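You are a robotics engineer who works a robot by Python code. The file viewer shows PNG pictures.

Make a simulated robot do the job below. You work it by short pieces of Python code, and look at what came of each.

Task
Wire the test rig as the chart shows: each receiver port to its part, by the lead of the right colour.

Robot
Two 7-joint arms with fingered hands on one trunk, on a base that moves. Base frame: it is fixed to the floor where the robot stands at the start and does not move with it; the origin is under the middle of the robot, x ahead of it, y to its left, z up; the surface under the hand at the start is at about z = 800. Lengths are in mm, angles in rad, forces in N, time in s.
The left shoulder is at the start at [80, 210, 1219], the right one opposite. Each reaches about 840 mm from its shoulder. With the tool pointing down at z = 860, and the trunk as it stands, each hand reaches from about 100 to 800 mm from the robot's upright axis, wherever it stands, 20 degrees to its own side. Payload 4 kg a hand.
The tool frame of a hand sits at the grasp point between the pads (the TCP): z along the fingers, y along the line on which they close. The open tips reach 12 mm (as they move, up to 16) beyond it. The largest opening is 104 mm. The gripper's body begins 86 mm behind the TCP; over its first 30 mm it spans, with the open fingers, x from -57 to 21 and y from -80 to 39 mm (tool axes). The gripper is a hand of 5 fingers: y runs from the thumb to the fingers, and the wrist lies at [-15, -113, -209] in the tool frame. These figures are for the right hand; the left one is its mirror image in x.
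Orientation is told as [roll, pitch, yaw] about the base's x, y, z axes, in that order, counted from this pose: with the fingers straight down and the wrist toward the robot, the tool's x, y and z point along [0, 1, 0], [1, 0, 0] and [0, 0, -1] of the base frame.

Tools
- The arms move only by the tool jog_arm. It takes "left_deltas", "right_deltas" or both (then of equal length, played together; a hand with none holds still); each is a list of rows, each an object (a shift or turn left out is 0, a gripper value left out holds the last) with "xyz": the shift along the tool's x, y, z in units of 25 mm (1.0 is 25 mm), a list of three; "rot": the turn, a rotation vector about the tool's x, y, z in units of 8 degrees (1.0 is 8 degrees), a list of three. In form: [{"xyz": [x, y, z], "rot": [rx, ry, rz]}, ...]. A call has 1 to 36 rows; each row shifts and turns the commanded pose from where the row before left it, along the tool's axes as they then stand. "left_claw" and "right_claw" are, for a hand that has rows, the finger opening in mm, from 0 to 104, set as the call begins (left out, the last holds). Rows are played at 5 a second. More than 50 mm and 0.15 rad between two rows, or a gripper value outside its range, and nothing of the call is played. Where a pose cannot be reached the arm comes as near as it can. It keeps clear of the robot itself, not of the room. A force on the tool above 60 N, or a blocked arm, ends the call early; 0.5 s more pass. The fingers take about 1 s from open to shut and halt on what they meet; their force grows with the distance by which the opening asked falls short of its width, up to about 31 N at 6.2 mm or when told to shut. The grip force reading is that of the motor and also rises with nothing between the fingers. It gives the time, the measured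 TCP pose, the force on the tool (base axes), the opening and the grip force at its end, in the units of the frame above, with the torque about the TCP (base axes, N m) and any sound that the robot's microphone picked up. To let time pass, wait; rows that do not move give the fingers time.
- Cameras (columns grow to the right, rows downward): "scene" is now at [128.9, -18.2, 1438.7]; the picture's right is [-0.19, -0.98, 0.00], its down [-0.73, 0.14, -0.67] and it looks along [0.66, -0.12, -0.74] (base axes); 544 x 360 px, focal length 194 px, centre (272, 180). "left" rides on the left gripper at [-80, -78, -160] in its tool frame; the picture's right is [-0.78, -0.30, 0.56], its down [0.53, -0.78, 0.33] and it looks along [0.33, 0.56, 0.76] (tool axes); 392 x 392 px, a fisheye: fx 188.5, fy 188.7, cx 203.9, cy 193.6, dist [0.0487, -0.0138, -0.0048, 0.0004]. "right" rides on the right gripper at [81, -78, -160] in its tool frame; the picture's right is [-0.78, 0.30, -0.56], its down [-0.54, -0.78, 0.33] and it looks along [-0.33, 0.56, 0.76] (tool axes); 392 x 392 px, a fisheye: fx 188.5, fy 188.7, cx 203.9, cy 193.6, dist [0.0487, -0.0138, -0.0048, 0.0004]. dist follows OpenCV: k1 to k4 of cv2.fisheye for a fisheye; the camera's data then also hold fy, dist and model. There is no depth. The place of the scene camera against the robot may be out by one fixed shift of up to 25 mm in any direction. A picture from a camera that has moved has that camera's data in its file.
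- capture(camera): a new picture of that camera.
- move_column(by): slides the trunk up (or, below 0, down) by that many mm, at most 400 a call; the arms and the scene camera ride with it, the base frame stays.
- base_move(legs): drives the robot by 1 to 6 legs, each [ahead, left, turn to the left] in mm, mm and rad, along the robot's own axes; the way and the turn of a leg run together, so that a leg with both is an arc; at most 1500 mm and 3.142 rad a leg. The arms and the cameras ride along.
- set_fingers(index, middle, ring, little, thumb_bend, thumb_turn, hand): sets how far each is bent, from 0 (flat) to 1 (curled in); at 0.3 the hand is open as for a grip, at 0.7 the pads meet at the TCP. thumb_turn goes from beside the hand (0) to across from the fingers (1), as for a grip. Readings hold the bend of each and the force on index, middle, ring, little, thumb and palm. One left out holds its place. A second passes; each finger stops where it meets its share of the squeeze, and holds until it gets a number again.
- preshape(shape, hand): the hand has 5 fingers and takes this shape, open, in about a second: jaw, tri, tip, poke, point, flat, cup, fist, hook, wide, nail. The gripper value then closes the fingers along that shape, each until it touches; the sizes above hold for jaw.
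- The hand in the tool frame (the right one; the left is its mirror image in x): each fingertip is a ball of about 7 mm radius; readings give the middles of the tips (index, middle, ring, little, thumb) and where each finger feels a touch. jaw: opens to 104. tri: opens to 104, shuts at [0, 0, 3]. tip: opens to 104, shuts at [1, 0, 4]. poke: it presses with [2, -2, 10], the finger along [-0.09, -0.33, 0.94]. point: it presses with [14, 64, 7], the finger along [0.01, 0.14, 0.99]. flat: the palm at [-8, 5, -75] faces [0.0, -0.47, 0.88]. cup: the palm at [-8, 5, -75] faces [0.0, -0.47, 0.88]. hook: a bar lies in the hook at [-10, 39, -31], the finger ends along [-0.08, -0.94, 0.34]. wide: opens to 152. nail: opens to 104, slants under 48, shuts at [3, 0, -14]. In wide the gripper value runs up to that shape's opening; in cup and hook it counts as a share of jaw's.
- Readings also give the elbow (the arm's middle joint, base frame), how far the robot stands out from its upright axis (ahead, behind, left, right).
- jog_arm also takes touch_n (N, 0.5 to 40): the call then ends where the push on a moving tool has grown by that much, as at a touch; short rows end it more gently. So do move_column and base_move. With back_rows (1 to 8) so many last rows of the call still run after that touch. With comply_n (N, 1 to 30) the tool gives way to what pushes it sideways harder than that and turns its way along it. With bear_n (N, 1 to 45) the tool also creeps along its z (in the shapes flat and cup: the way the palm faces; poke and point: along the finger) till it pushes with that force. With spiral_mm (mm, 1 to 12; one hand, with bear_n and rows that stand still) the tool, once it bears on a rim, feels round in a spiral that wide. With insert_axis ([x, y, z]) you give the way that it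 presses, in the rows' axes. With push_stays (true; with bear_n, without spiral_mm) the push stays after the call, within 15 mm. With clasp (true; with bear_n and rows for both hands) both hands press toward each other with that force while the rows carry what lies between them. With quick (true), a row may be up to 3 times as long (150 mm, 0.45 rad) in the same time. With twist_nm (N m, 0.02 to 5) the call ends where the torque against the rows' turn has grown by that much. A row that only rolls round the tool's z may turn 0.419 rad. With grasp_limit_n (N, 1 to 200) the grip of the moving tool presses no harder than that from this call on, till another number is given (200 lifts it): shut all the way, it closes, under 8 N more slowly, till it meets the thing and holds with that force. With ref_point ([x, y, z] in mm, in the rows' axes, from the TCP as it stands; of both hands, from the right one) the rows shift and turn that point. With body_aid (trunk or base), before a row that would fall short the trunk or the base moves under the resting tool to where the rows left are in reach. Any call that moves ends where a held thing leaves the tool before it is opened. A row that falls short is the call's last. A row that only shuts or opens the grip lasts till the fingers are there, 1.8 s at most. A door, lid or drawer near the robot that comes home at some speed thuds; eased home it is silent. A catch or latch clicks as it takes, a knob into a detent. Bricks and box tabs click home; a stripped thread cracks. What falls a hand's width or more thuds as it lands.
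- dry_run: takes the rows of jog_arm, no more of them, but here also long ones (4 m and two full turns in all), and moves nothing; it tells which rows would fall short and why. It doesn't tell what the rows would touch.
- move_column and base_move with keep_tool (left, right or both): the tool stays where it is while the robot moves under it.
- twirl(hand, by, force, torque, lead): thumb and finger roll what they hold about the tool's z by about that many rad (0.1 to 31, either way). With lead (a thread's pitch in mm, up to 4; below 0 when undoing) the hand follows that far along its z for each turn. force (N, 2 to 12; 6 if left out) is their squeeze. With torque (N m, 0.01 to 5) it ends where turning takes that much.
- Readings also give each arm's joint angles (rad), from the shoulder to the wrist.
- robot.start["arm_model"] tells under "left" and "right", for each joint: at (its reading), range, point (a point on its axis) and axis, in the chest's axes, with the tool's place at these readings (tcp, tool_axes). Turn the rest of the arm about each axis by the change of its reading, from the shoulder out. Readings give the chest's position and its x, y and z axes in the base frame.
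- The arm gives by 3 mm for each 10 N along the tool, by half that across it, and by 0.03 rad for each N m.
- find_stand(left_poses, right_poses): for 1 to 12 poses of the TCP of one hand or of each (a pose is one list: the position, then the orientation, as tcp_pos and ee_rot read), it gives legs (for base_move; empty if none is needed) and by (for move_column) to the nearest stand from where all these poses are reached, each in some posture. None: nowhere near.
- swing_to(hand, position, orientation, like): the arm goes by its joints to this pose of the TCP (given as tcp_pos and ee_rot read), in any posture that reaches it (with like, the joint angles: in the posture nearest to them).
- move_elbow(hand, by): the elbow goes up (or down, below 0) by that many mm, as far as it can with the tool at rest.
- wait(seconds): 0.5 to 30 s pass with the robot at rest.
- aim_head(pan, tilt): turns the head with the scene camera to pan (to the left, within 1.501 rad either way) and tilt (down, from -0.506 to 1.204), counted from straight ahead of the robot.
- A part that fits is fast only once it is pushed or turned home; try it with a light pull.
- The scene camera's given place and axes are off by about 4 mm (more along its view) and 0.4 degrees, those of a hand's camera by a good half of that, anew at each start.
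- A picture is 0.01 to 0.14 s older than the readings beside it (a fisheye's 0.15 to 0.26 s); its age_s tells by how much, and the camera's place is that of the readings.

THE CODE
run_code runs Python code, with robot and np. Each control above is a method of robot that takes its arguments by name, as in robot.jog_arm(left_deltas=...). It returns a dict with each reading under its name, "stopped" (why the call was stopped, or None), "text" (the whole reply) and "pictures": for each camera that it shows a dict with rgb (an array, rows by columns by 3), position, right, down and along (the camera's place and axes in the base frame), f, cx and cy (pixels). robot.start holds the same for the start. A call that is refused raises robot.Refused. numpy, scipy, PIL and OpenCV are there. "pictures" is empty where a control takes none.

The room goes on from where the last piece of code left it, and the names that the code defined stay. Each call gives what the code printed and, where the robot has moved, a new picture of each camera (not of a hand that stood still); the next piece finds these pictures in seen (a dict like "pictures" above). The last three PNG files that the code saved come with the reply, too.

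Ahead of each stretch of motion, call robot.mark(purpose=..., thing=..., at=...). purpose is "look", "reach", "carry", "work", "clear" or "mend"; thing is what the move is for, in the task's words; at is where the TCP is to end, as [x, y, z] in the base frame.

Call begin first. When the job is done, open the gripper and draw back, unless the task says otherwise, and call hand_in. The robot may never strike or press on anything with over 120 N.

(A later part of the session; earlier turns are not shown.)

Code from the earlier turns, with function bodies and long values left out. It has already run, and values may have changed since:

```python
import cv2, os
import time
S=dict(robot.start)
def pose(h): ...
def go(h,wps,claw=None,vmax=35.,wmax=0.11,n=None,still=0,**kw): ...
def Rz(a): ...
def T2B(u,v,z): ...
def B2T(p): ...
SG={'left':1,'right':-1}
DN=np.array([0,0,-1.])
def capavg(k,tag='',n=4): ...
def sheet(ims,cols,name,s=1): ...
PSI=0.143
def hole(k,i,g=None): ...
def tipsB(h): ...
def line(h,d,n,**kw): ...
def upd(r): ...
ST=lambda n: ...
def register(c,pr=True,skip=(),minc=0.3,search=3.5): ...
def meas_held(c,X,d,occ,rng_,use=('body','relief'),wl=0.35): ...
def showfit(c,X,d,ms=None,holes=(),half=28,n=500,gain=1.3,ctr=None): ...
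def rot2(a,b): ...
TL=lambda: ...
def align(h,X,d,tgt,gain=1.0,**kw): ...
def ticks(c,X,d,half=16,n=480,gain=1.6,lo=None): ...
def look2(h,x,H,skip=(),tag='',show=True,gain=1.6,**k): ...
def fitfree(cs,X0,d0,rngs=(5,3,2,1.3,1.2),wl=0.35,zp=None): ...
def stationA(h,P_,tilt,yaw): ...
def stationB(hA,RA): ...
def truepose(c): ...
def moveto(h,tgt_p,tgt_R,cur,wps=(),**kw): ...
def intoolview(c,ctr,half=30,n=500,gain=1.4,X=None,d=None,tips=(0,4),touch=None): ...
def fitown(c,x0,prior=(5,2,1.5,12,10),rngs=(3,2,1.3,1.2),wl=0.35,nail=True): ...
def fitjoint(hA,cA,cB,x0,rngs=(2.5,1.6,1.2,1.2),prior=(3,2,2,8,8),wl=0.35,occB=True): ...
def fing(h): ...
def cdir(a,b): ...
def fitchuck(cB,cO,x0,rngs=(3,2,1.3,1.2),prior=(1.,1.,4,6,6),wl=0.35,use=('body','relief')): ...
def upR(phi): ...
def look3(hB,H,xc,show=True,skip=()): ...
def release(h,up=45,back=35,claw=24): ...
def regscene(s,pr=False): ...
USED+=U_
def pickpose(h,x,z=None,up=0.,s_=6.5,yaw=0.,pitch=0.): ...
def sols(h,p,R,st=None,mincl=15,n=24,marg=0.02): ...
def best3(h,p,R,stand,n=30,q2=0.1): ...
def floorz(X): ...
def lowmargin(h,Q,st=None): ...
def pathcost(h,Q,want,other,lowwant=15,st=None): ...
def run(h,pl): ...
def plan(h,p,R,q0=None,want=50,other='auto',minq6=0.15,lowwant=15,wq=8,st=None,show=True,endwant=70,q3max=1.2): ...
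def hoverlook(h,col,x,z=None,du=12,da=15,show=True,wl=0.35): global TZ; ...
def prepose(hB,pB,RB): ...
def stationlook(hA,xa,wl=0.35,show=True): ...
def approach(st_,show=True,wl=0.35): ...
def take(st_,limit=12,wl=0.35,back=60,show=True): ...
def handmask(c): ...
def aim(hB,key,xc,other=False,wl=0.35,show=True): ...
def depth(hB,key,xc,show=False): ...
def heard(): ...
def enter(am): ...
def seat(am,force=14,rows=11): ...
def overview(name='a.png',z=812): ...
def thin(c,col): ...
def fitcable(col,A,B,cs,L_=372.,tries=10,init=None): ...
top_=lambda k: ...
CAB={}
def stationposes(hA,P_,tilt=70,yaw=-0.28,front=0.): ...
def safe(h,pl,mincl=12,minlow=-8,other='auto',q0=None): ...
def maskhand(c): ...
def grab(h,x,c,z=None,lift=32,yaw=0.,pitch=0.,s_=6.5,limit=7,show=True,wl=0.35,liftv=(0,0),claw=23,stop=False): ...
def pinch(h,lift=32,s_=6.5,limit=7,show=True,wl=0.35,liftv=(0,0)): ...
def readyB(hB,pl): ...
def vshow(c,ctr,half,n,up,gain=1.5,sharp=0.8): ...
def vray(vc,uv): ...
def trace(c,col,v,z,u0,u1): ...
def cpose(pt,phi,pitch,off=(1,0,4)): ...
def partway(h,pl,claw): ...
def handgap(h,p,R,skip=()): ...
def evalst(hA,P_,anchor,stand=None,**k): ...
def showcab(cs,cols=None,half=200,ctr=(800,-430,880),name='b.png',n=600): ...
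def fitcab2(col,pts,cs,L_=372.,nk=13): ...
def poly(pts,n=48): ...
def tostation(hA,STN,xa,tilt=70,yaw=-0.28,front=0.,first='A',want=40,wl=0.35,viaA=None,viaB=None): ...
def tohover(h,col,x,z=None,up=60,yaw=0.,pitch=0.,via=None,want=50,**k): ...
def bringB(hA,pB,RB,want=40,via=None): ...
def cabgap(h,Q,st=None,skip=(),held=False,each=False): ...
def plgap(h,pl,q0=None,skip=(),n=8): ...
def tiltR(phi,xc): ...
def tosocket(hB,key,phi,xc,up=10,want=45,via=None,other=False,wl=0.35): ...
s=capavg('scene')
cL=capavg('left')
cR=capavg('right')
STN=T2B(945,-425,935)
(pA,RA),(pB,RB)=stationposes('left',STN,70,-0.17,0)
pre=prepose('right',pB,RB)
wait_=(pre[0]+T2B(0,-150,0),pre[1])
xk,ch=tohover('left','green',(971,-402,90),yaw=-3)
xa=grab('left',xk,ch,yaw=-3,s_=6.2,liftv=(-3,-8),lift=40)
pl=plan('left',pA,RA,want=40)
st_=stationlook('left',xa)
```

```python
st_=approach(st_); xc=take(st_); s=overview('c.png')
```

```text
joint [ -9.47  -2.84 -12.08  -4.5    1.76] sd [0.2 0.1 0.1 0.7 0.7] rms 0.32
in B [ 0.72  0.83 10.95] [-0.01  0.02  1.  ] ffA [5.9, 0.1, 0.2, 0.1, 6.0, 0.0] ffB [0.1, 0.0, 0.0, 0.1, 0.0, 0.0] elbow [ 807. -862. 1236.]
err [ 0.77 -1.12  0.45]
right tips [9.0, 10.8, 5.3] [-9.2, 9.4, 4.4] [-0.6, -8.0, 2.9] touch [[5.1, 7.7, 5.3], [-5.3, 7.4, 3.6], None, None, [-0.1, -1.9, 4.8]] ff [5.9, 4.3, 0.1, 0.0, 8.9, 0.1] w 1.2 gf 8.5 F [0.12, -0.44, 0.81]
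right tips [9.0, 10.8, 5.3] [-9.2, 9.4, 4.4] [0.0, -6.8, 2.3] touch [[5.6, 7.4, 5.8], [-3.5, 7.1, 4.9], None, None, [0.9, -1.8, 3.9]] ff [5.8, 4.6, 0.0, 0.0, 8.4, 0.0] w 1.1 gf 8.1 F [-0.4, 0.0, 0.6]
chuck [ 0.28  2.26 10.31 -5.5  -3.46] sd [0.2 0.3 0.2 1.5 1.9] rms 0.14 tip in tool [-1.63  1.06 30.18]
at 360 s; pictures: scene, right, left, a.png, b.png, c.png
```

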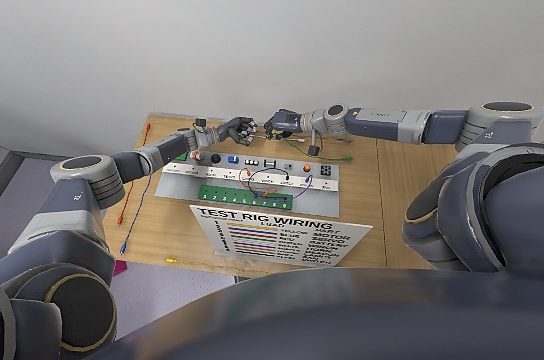

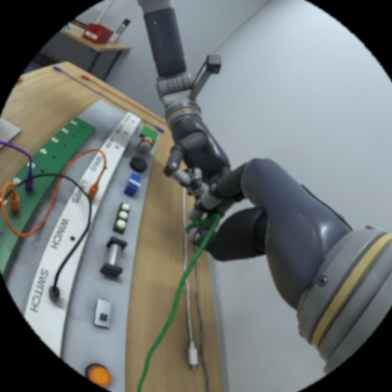

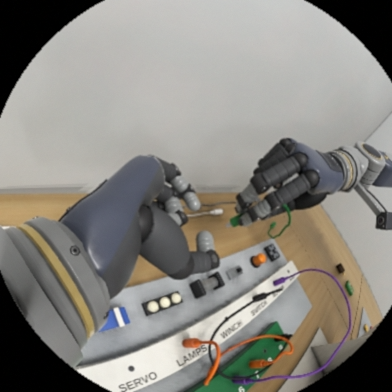

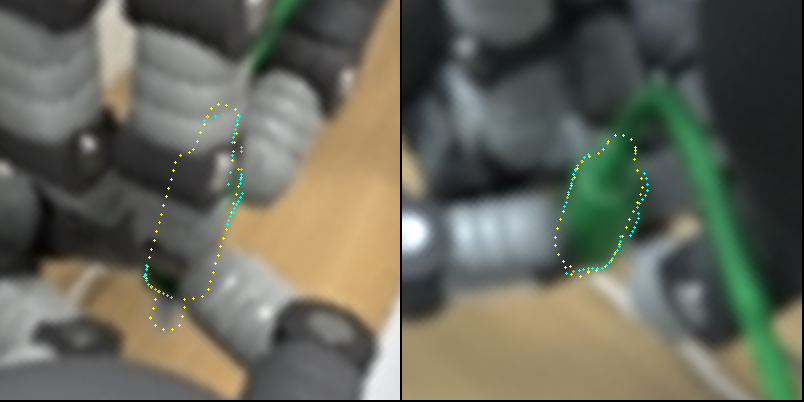

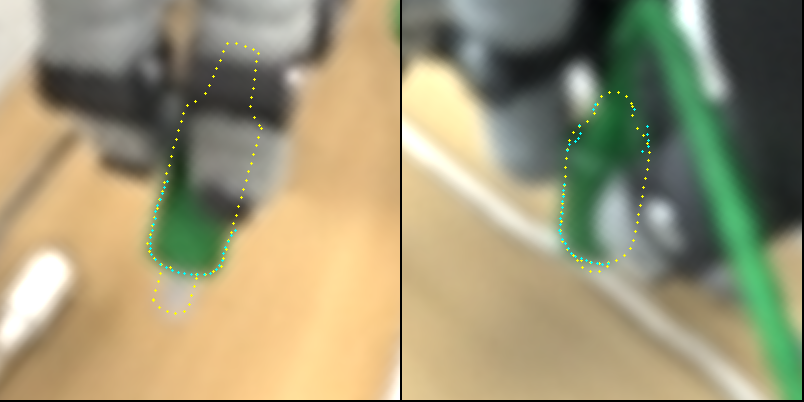

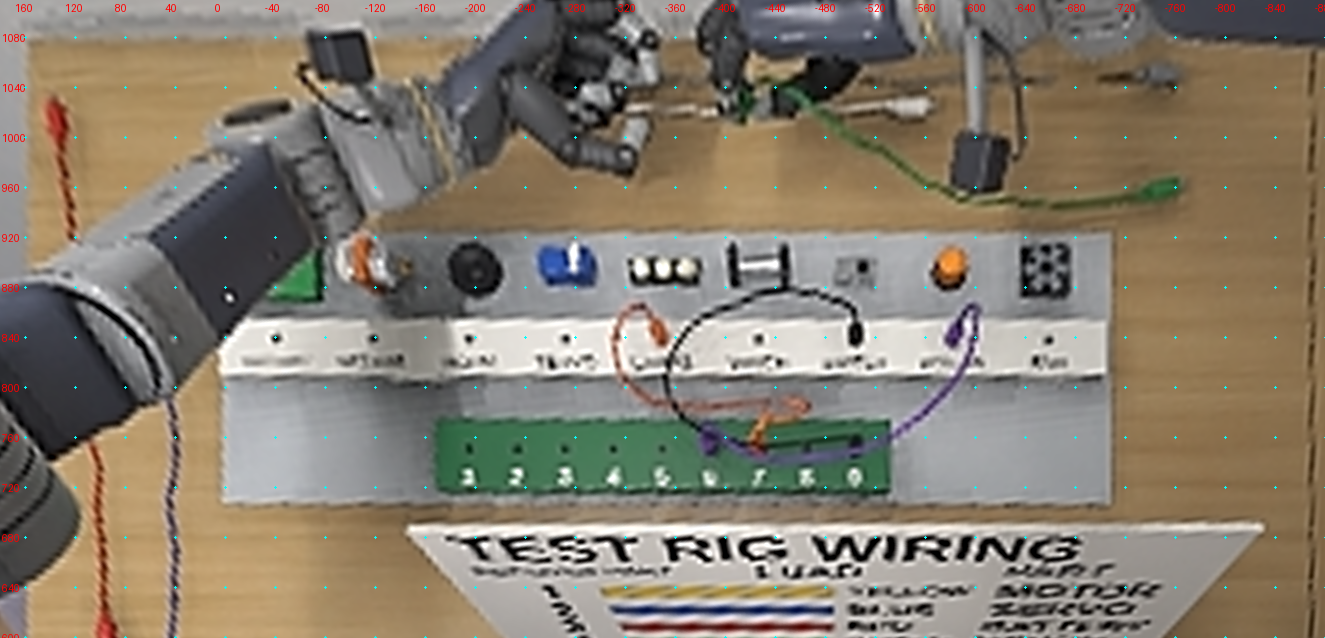

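```python
am=tosocket('right',('S',6),130,xc,want=40,via=[(824,-430,920,118)],other=True)
```

```text
direct q [ 0.51  1.49 -2.3   1.55 -0.74  0.46  1.76] E [ 881. -748. 1328.] cl [48. 36. 40. 54. 61. 62. 65. 72.] low [69. 64. 61. 58. 55. 53. 51. 51.] [[918.0, -425.0, 941.0], [888.0, -418.0, 935.0], [861.0, -417.0, 929.0], [840.0, -422.0, 924.0]]
direct q [ 0.41  1.28 -2.24  1.14 -0.62  0.83  1.41] E [ 876. -719. 1262.] cl [72. 64. 59. 54. 52. 51. 51. 53.] low [51. 42. 34. 26. 18. 10.  2. -6.] [[829.0, -429.0, 912.0], [833.0, -428.0, 900.0], [836.0, -428.0, 888.0], [838.0, -428.0, 876.0]]
   gap black [100  88  77  63  50  40  33  29  28  21  14   8   2   2  -2  -4  -7]
right at [ 836.9 -429.5  863.8] elbow [ 882. -722. 1263.] dq 0.03 []
right tips [9.0, 10.8, 5.3] [-8.9, 9.2, 4.9] [0.0, -6.8, 2.3] touch [[5.8, 8.3, 4.5], [-3.7, 6.7, 5.0], None, None, [0.9, -1.8, 4.0]] ff [6.5, 5.2, 0.0, 0.0, 8.6, 0.0] w 0.1 gf 8.7 F [-1.2, -0.4, -0.4]
right holes ['P5'] err [0.04] shift [ 0.4 -0.6 -0.1] [0.8 0.4 0.1]
chuck [-0.27  3.17 12.04 -3.43 -4.62] sd [0.6 0.6 1.4 1.8 1.8] rms 0.15 tip in tool [-1.46  1.56 31.94]
tip-hole: kept [-1.39  0.89 10.63] refit [-2.04  1.14  8.93] axis [-0.01 -0.04 -1.  ] hole seen off [ 0.98 -0.05 -0.  ] 0.80
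at 363 s; pictures: scene, right, a.png
```

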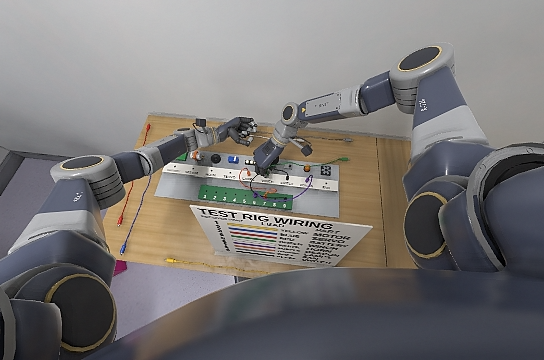

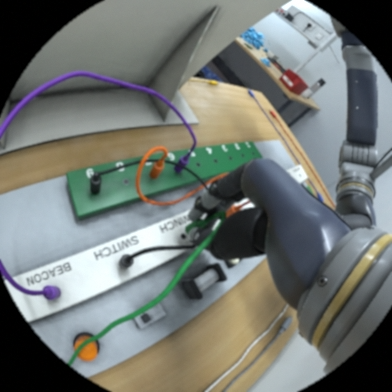

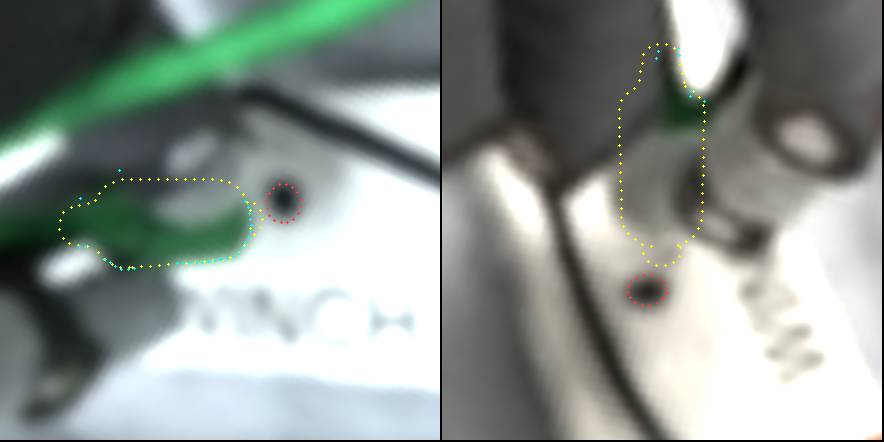

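```python
am['err']=T2B(-2.2,1.0,9.9); am['xc']=(xc+am['xc'])/2; t=enter(am)
if t[2]<-1.5: ok,t=seat(am)
fing('right')
```

```text
tip-hole [-0.17  0.98 -4.14] holes 2 F [1.4, -1.6, 1.3] ff [9.0, 4.4, 0.1, 0.0, 11.9, 0.1] [] | stopped in row 6 (right hand): the force on the tool changed by as much as was asked; the commanded pose now lies on the row's line, as far along as the tool got
tip-hole [ 0.4   0.9  -5.58] holes 2 F [1.01, -2.38, 12.1] ff [10.5, 5.4, 0.1, 0.0, 14.8, 0.0] [] | None
right tips [9.4, 11.6, 4.6] [-10.1, 3.8, 2.1] [-2.3, -2.7, 2.1] touch [[7.3, 10.1, 5.1], [-5.1, 4.8, 0.0], None, None, [-0.8, 1.8, 3.1]] ff [10.5, 5.4, 0.1, 0.0, 14.8, 0.0] w 0.1 gf 12.0 F [1.01, -2.38, 12.1]
at 368 s; pictures: scene, right
```

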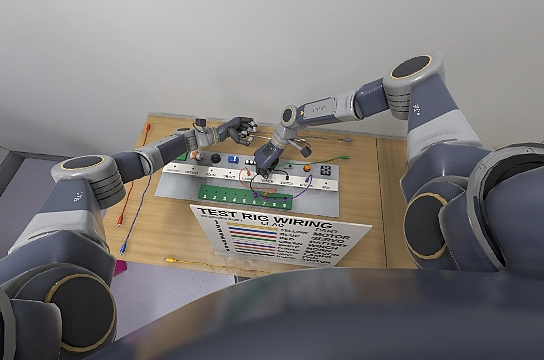

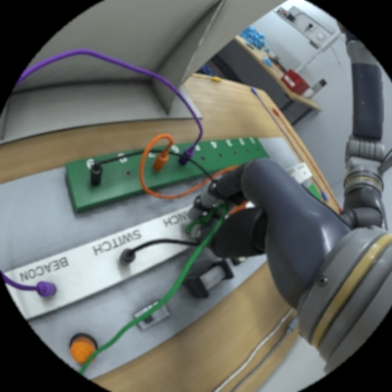

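```python
key=('S',6); H=hole(*key); cB=capavg('right','jam',n=8); register(cB); cO=capavg('left','jam',n=8); register(cO); s=capavg('scene'); regscene(s)
x_,X,d,ms=fitchuck(cB,cO,[0,5,10,-4,-12],prior=(2,2,3,10,10),rngs=(3,2,1.3,1.2))
print(B2T(X+d*TL()-H),B2T(d),B2T(truepose(cB)[0]-H))
sheet([showfit(c_,X,d,ms,[H],n=600,half=26,gain=1.5,ctr=H+[0,0,12]) for c_ in(cB,cO)]+[vshow(cB,H+[0,0,12],26,600,tuple(Rz(PSI)[:,0]),1.5,0.5)[0]],3,'a.png')
```

```text
right holes ['P5', 'P8'] err [0.07 0.03] shift [ 0.7 -0.6 -0. ] [ 0.9  0.8 -0.1]
left holes ['S4', 'P8'] err [0.04 0.07] shift [ 0.2 -0.3 -0.6] [-0.3  0.5 -0.4]
chuck [ -0.36   4.49  13.01  -1.43 -17.14] sd [0.6 0.8 0.8 4.4 5.9] rms 0.43 tip in tool [-0.84 -1.41 32.12]
[ 1.43 -1.57 -6.8 ] [ 0.1  -0.22 -0.97] [ 3.58 -0.57 25.27]
at 368 s; pictures: a.png
```

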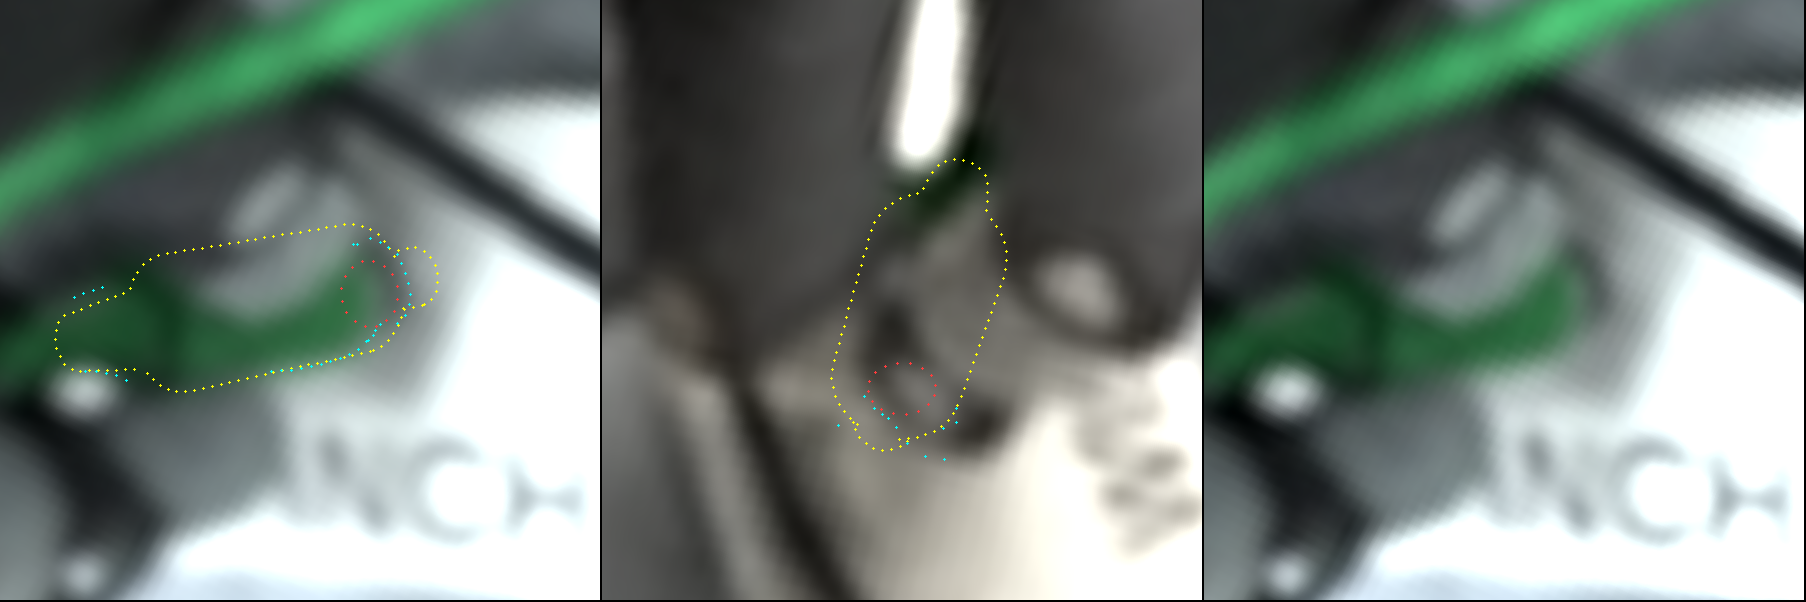

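```python
robot.mark(purpose='work',thing='the green plug into the winch socket',at=list(pose('right')[0]+T2B(2,-5,-4)))
line('right',T2B(1.8,-5,2.0),3,tail=ST(2)); fing('right'); time.sleep(0.25)
cB=capavg('right','jam',n=8); register(cB); p,R=truepose(cB); print(B2T(p-H))
x_,X,d,ms=fitchuck(cB,None,[-0.5,7.5,8,-2,-8],prior=(1,1.5,3,8,8),rngs=(3,2,1.3,1.2))
print(B2T(X+d*TL()-H),B2T(d))
sheet([showfit(cB,X,d,ms,[H],n=600,half=26,gain=1.5,ctr=H+[0,0,12]),vshow(cB,H+[0,0,12],26,600,tuple(Rz(PSI)[:,0]),1.5,0.5)[0]],2,'a.png')
```

```text
right tips [9.4, 11.6, 4.6] [-9.8, 5.5, 2.1] [-1.2, -4.1, 2.0] touch [[5.6, 10.8, 5.0], None, None, None, [-1.1, 2.1, 2.7]] ff [9.4, 0.0, 0.1, 0.1, 10.9, 0.0] w 0.1 gf 12.1 F [0.3, 1.44, 4.62]
right holes ['P5', 'P8'] err [0.07 0.09] shift [-0.5  0.2 -0.7] [-0.1 -0.3 -0.1]
[ 4.59 -4.69 25.24]
chuck [-0.6   6.63  8.88 -6.06 -8.64] sd [0.8 0.9 1.7 1.9 2.8] rms 0.20 tip in tool [-2.69  3.64 28.55]
[ 1.07 -0.52 -3.14] [ 0.06 -0.06 -1.  ]
at 369 s; pictures: scene, right, a.png
```

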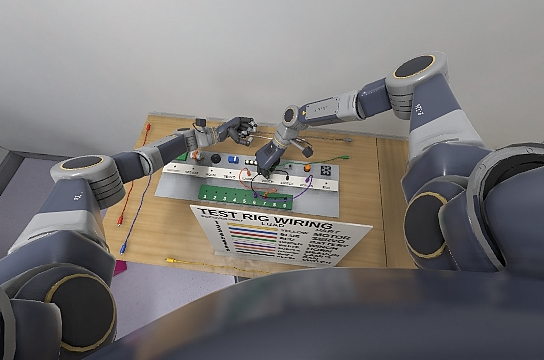

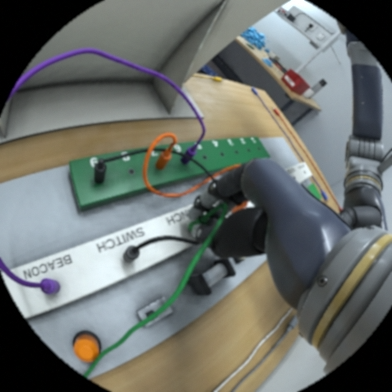

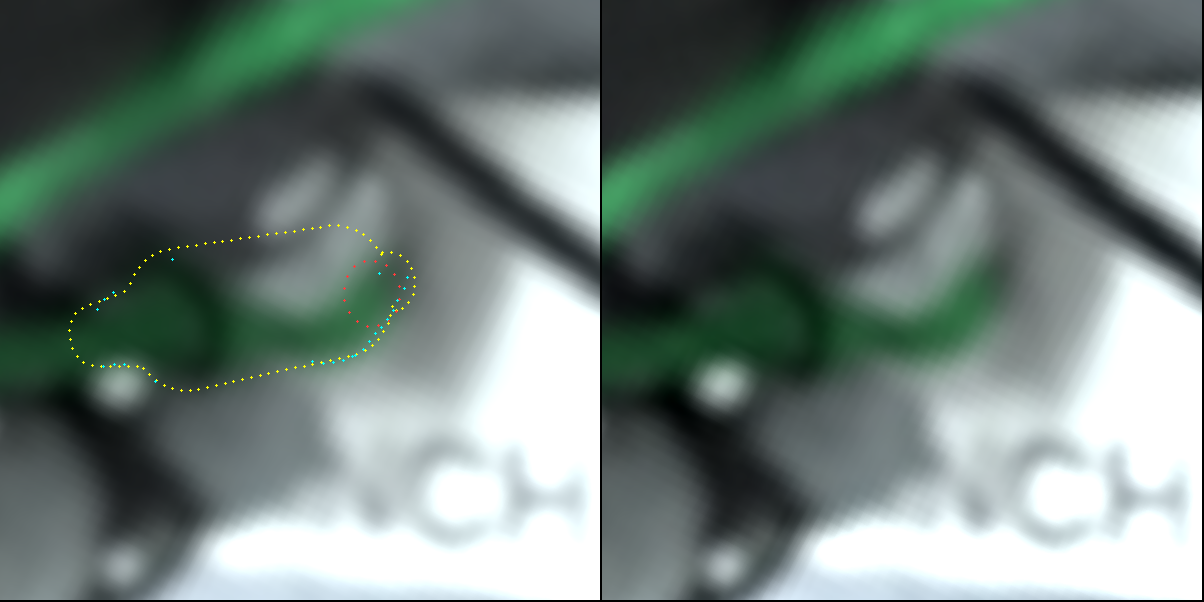

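```python
am['xc']=x_; ok,t=seat(am); fing('right')
```

```text
tip-hole [  2.29  -1.45 -11.08] holes 2 F [0.7, -0.98, 10.0] ff [11.4, 0.0, 0.1, 0.0, 11.9, 0.0] ['heard: snap'] | None
right tips [9.4, 11.6, 4.6] [-10.0, 3.6, 1.7] [-2.3, -2.0, 1.9] touch [[6.6, 11.4, 4.8], None, None, None, [-2.5, 3.6, 1.4]] ff [11.4, 0.0, 0.1, 0.0, 11.9, 0.0] w 0.1 gf 12.3 F [0.7, -0.98, 10.0]
at 373 s; pictures: scene, right
```

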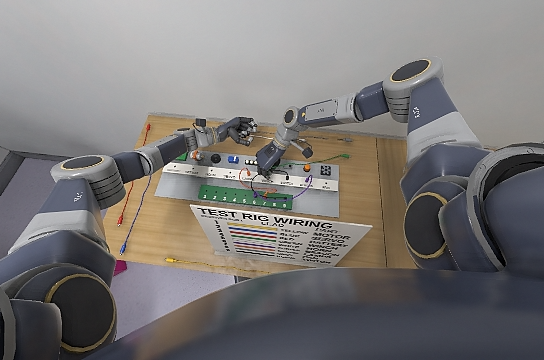

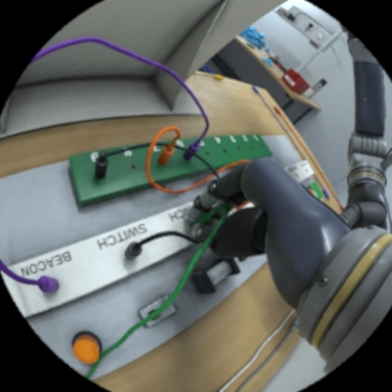

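```python
USED.append(('S',6))
def release(h,up=70,back=30,claw=34):
    p,R=pose(h); robot.mark(purpose='clear',thing='the seated plug',at=list(p+R@[SG[h]*back,0,0]+[0,0,up]))
    upd(robot.jog_arm(**{h+'_deltas':[{'xyz':[0,0,-0.1]},{'xyz':[0,0,0]}],h+'_claw':claw}))
    p,R=pose(h); return go(h,[(p+R@[SG[h]*back*0.1,0,0]+[0,0,16],R),(p+R@[SG[h]*back,0,0]+[0,0,up],R)],vmax=20)
release('right',up=80,back=30,claw=38); time.sleep(0.3); s=overview('a.png')
cL=capavg('left'); register(cL,pr=False); cR=capavg('right'); register(cR,pr=False); showcab([s,cL,cR],['x'],half=190,ctr=(830,-470,880))
```

```text
at 376 s; pictures: scene, right, a.png, b.png
```

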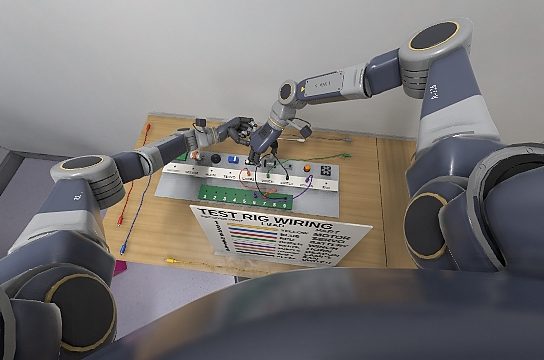

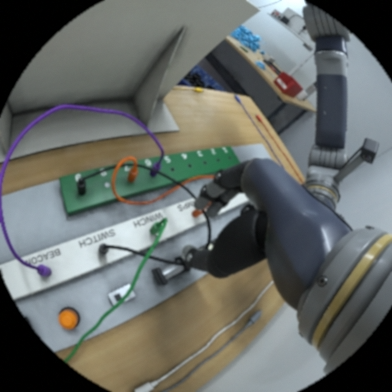

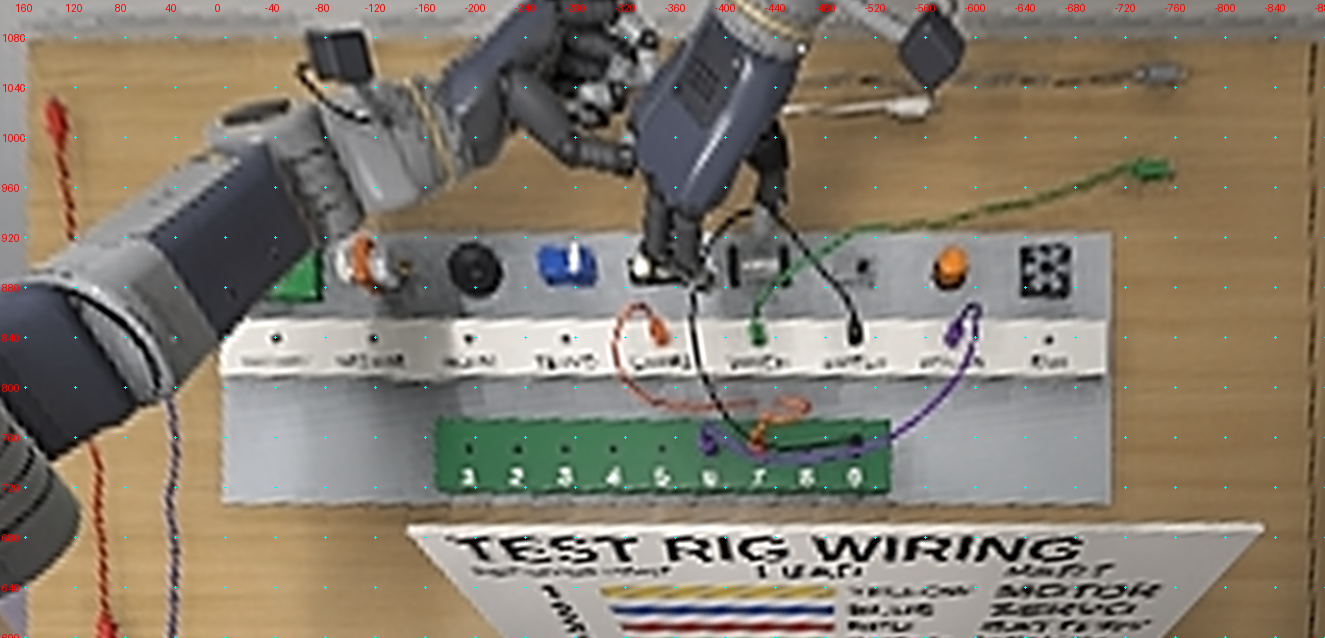

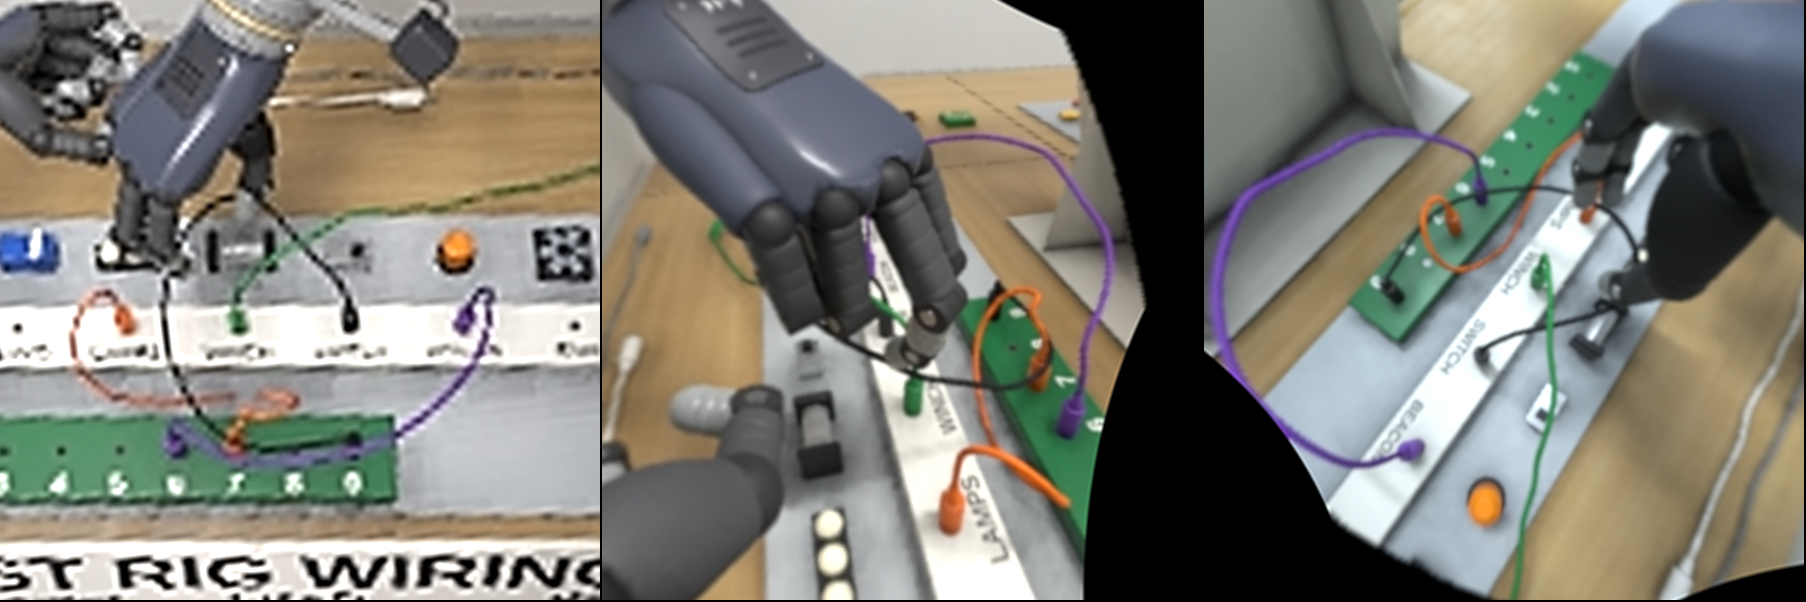

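```python
robot.mark(purpose='reach',thing='the second plug of the green lead',at=list(pickpose('right',(976,-738,-90))[0]))
upd(robot.preshape(shape='nail',hand='right')); r=line('right',T2B(0,-12,35),2); time.sleep(0.4)
s=capavg('scene'); regscene(s); cL=capavg('left'); register(cL,pr=False); cR=capavg('right'); register(cR,pr=False); showcab([s,cL,cR],['x'],half=190,ctr=(830,-470,880))
```

```text
at 378 s; pictures: scene, right, b.png
```

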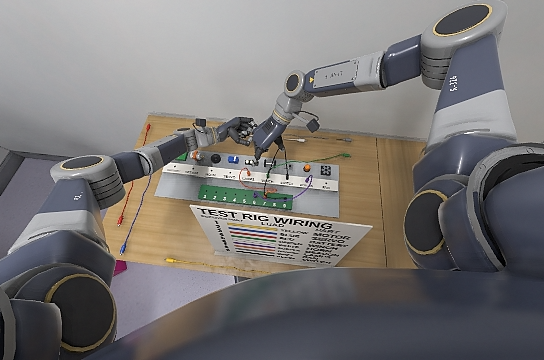

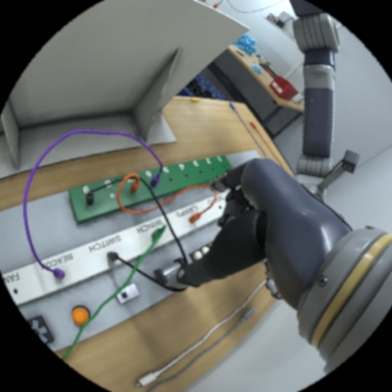

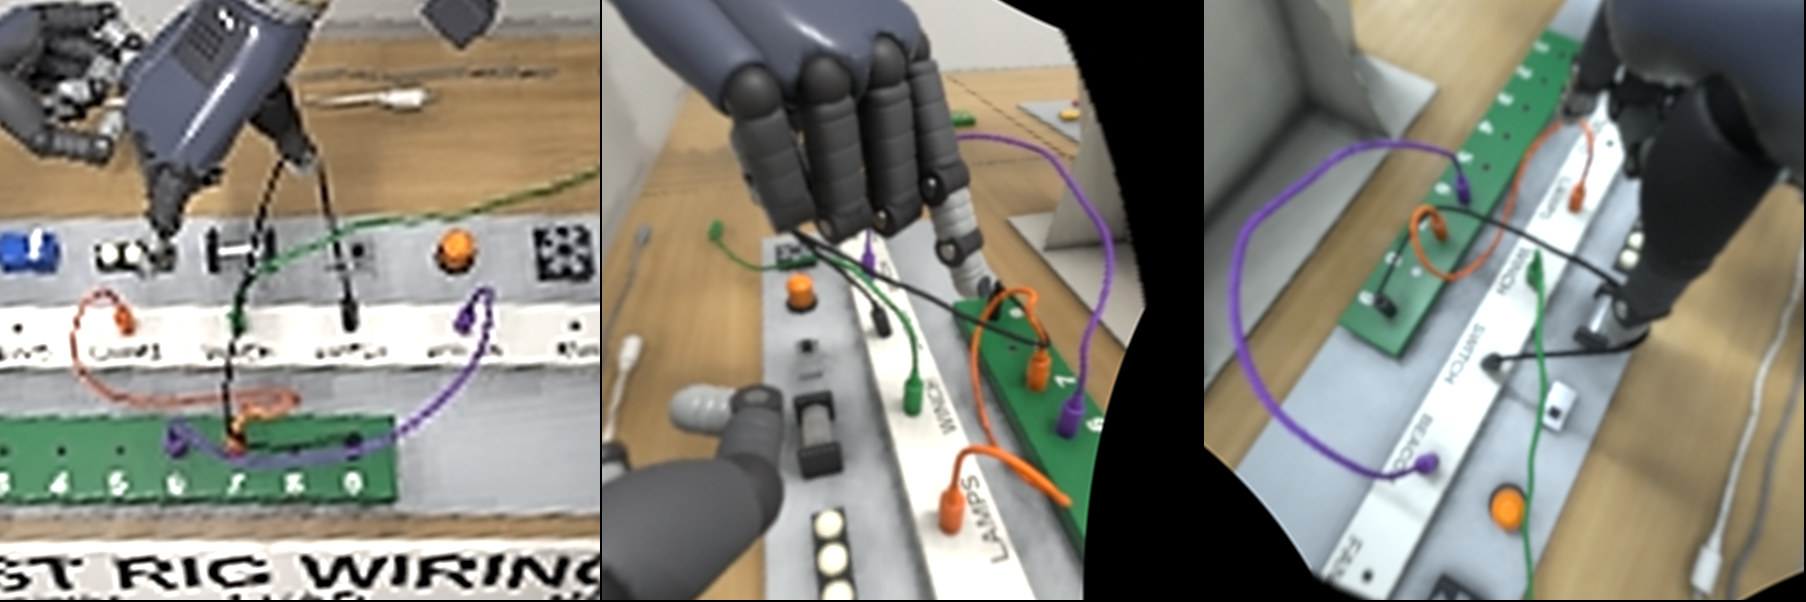

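```python
print(B2T(tipsB('right'))[[0,4]],S['right_finger forces'],S['right_touch'] if 'right_touch' in S else '',S['right_ft_force'])
robot.mark(purpose='mend',thing='the black lead, off the thumb',at=list(pose('right')[0]+T2B(-10,0,22)))
r=line('right',T2B(-8,0,0),3,claw=23); r=line('right',T2B(-2,0,22),2,touch_n=3); time.sleep(0.5)
s=capavg('scene'); regscene(s); cL=capavg('left'); register(cL,pr=False); cR=capavg('right'); register(cR,pr=False); showcab([s,cL,cR],['x'],half=190,ctr=(830,-470,900))
```

```text
[[ 824.1  -385.61  951.13]
 [ 892.21 -475.65  944.2 ]] [0.1, 0.0, 0.0, 0.1, 0.0, 0.1]  [-5.6, -3.4, -8.4]
at 381 s; pictures: scene, right, b.png
```

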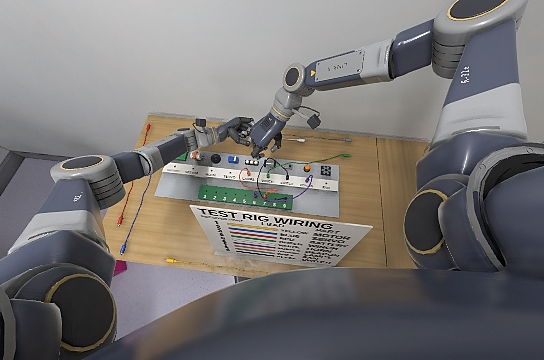

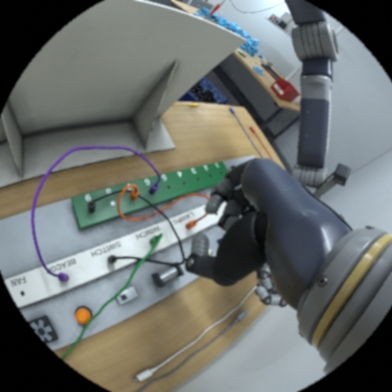

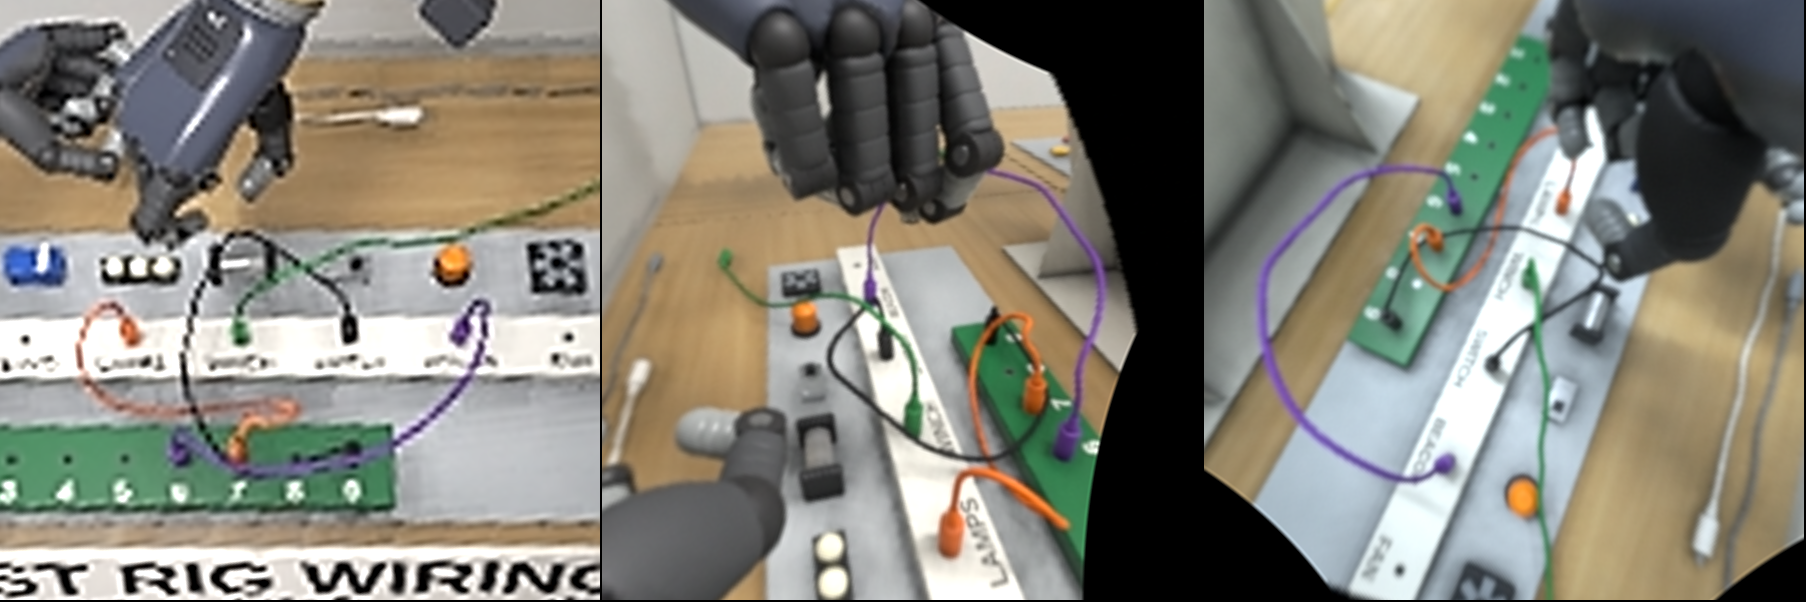

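```python
cL=capavg('left',n=8); register(cL); cR=capavg('right',n=8); register(cR)
def checkplugs(keys,cs,name='a.png',n=260,gain=1.5):
    ims=[]
    for c_ in cs:
        for k in keys:
            X=hole(*k)+[0,0,12]; im=showfit(c_,X,DN,None,n=n,half=30,gain=gain,ctr=X+[0,0,3]); cv2.putText(im,'%s%d'%k,(4,16),0,0.55,(255,0,0),2); ims.append(im)
    sheet(ims,len(keys),name)
checkplugs(USED,[cL,cR])
```

```text
left holes ['S4', 'S9', 'P8'] err [0.11 0.15 0.17] shift [-0.7 -1.1 -0.5] [0.6 0.5 0.2]
right holes ['P5'] err [0.07] shift [-0.8  0.4 -0.1] [-0.6 -1.3 -0.1]
at 381 s; pictures: a.png
```

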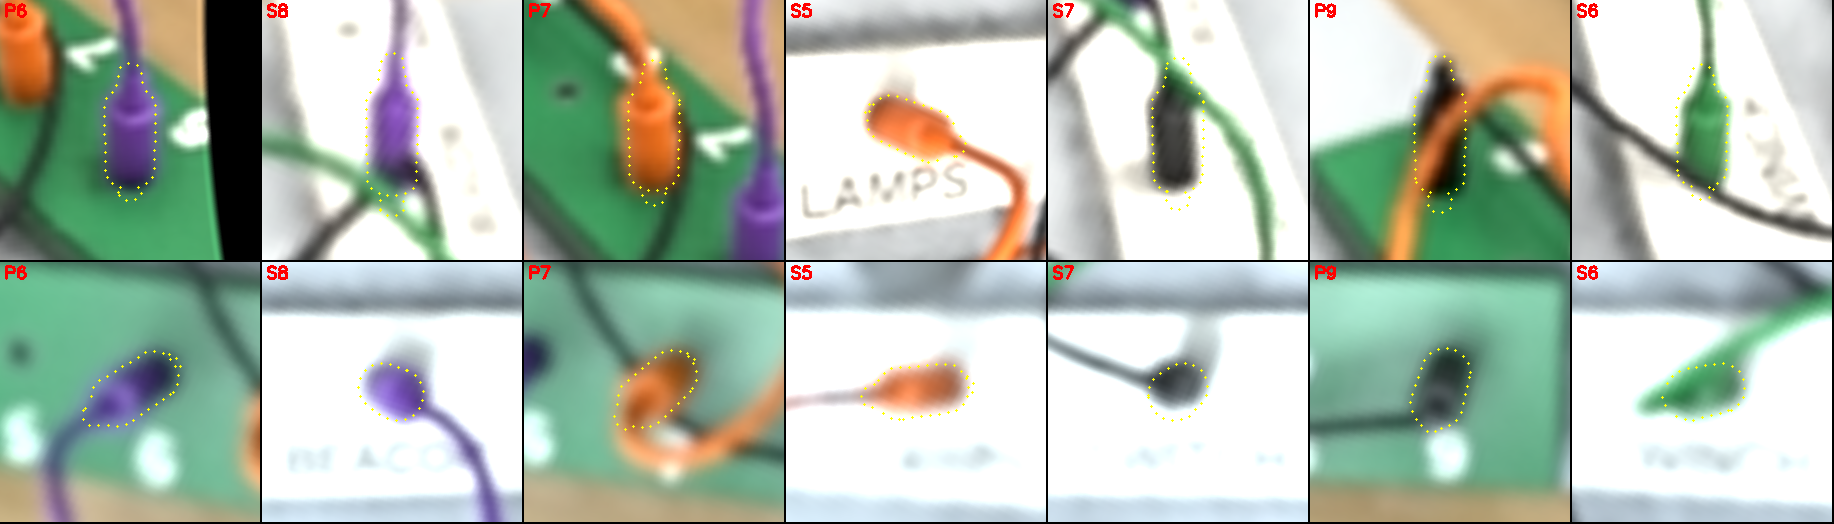

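```python
CAB['black']=poly([('P',9),(743,-470,848),(740,-430,838),(770,-398,835),(815,-390,850),(860,-405,870),(878,-440,880),(858,-485,882),('S',7)])
CAB['green']=poly([('S',6),(840,-436,888),(868,-490,885),(905,-560,845),(940,-640,812),(972,-715,804)])
showcab([s,cL,cR],['black','green'],half=190,ctr=(830,-470,900),name='c.png')
xk,ch=tohover('right','green',(976,-738,-90),yaw=3,du=15,da=20)
```

```text
via [ 1.12  1.41 -2.4   1.64 -0.14  0.09  1.64] q [ 1.3   1.34 -2.45  1.55  0.12 -0.49  1.75] E [ 745. -931. 1285.] cl [ 79.  85.  90. 122. 103.  81.  72.  70.] low [120. 101.  83.  64.  46.  40.  25.  45.] [[858.0, -438.0, 967.0], [892.0, -484.0, 942.0], [912.0, -559.0, 912.0], [959.0, -628.0, 886.0], [979.0, -715.0, 862.0]]
right at [ 977.3 -747.4  853.1] elbow [ 733. -939. 1278.] dq 0.08 []
green search [ 976. -744.  -95.] 0.94 fit [ 976.71 -743.22  -92.88] 0.23
at 385 s; pictures: scene, right, c.png, a.png
```

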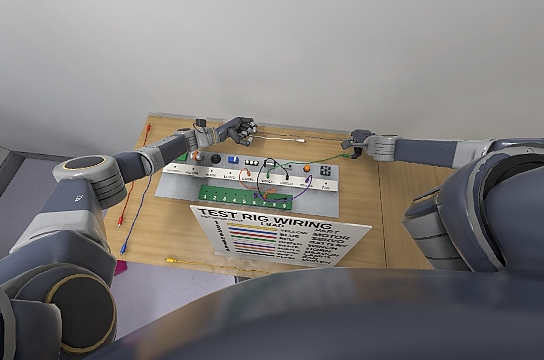

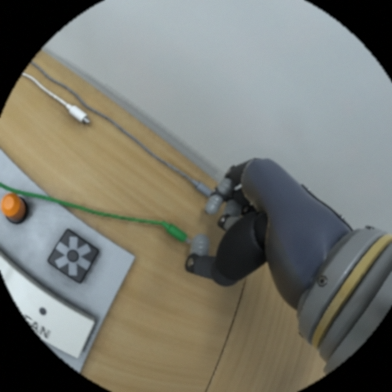

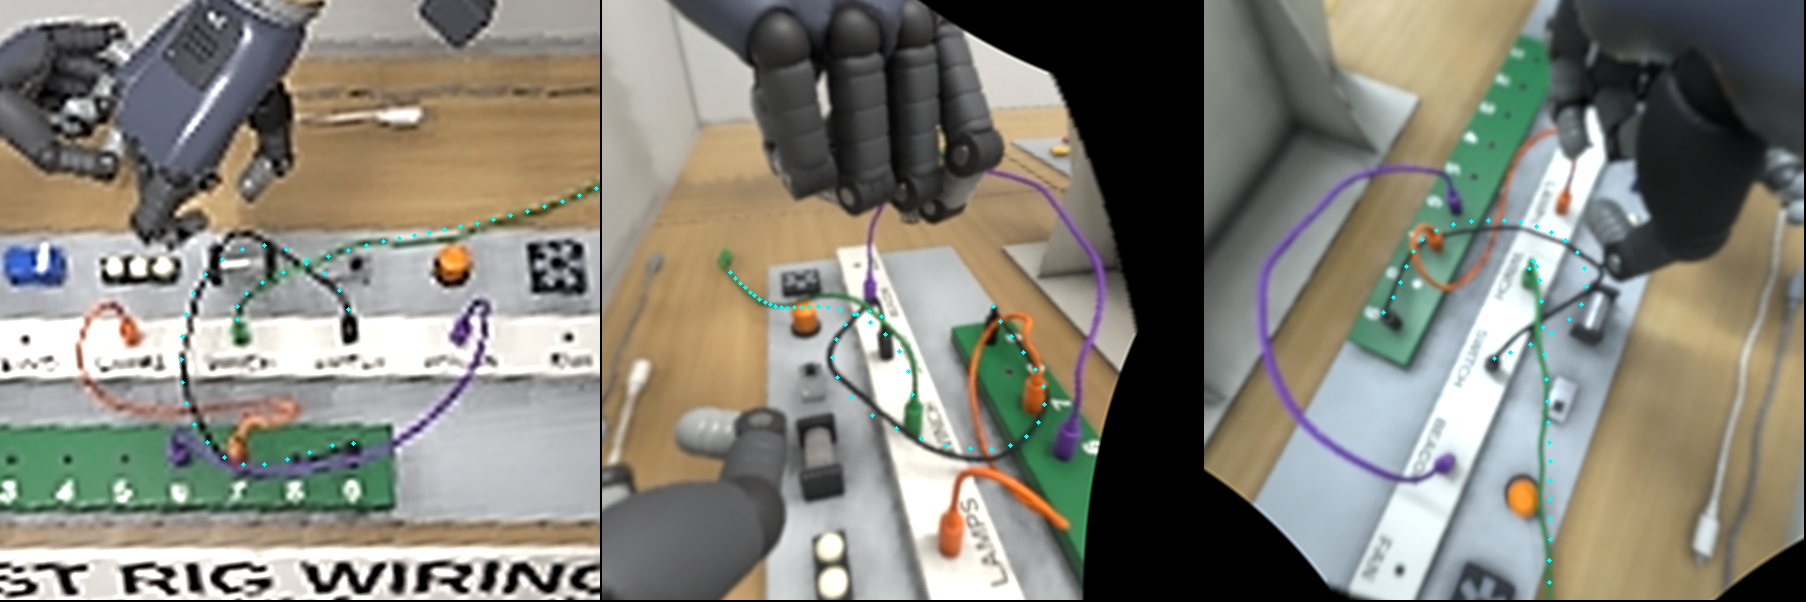

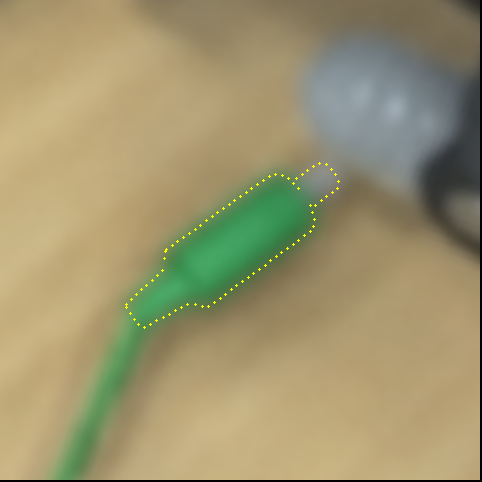

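```python
xa=grab('right',xk,ch,yaw=2,s_=4.2,liftv=(-3,10),lift=40); CAB.pop('green')
for P_ in [(925,-560,945),(920,-540,945)]: evalst('right',P_,top_(('S',6)),tilt=70,yaw=-0.2)
def carryA(hA,STN,yaw=-0.2,tilt=70,front=0,via=None,want=40):
    (pA,RA),(pB,RB)=stationposes(hA,T2B(*STN),tilt,yaw,front); robot.mark(purpose='carry',thing='the plug, to the other hand',at=list(pA))
    if via is not None: p,R=pose(hA); go(hA,[(p+T2B(*via),R)],vmax=25)
    pl=safe(hA,plan(hA,pA,RA,want=want)); plgap(hA,pl); run(hA,pl); fing(hA); return pB,RB
pB,RB=carryA('right',(922,-550,945)); time.sleep(0.3)
s=capavg('scene'); regscene(s); cL=capavg('left'); register(cL,pr=False); cR=capavg('right'); register(cR,pr=False); showcab([s,cL,cR],['x'],half=170,ctr=(890,-490,910),name='a.png')
```

```text
down [ 998.42 -747.04  806.93  960.71 -748.16  806.87] [1.4, 0.0, 0.0, 0.0, 3.3, 0.1] [-0.15, -0.06, 0.64]
shut [6.7, 0.1, 0.0, 0.0, 4.1, 0.0] 9.2
right tips [3.6, 9.8, -14.2]  [3.1, -12.6, -14.5] touch [[3.8, 5.3, -14.0], None, None, None, [3.6, -7.7, -13.8]] ff [5.5, 0.0, 0.0, 0.0, 5.5, 0.0] w 7.2 gf 7.3 F [0.3, 0.1, -0.3]
own [  6.98  -1.4  -12.93  -0.51   2.01] sd [0.7 0.7 1.4 4.8 2.4] rms 0.12
(925, -560, 945) {'tilt': 70, 'yaw': -0.2} clA 84 clB 128 84 gapA 61 gapB 88 118 need 275 wallB 77
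(920, -540, 945) {'tilt': 70, 'yaw': -0.2} clA 75 clB 127 89 gapA 56 gapB 80 111 need 262 wallB 82
via [ 1.44  1.32 -2.4   1.58  0.11 -0.14  1.73] q [ 1.55  0.89 -2.23  1.34 -0.1   0.57  2.12] E [ 657. -913. 1160.] cl [ 76.  77.  82.  89.  95. 101. 105.  80.] low [24. 35. 30. 24. 23. 32. 48. 53.] [[973.0, -732.0, 839.0], [968.0, -710.0, 857.0], [955.0, -690.0, 878.0], [946.0, -611.0, 891.0], [930.0, -553.0, 921.0]]
right at [ 921.7 -538.1  931.5] elbow [ 657. -915. 1164.] dq 0.05 []
right tips [3.6, 9.8, -14.2]  [3.1, -12.6, -14.5] touch [[4.6, 5.5, -13.9], None, None, None, [2.9, -6.6, -14.1]] ff [5.3, 0.1, 0.0, 0.1, 5.5, 0.0] w 7.2 gf 7.2 F [-0.6, 0.2, -0.1]
at 394 s; pictures: scene, right, b.png, a.png
```

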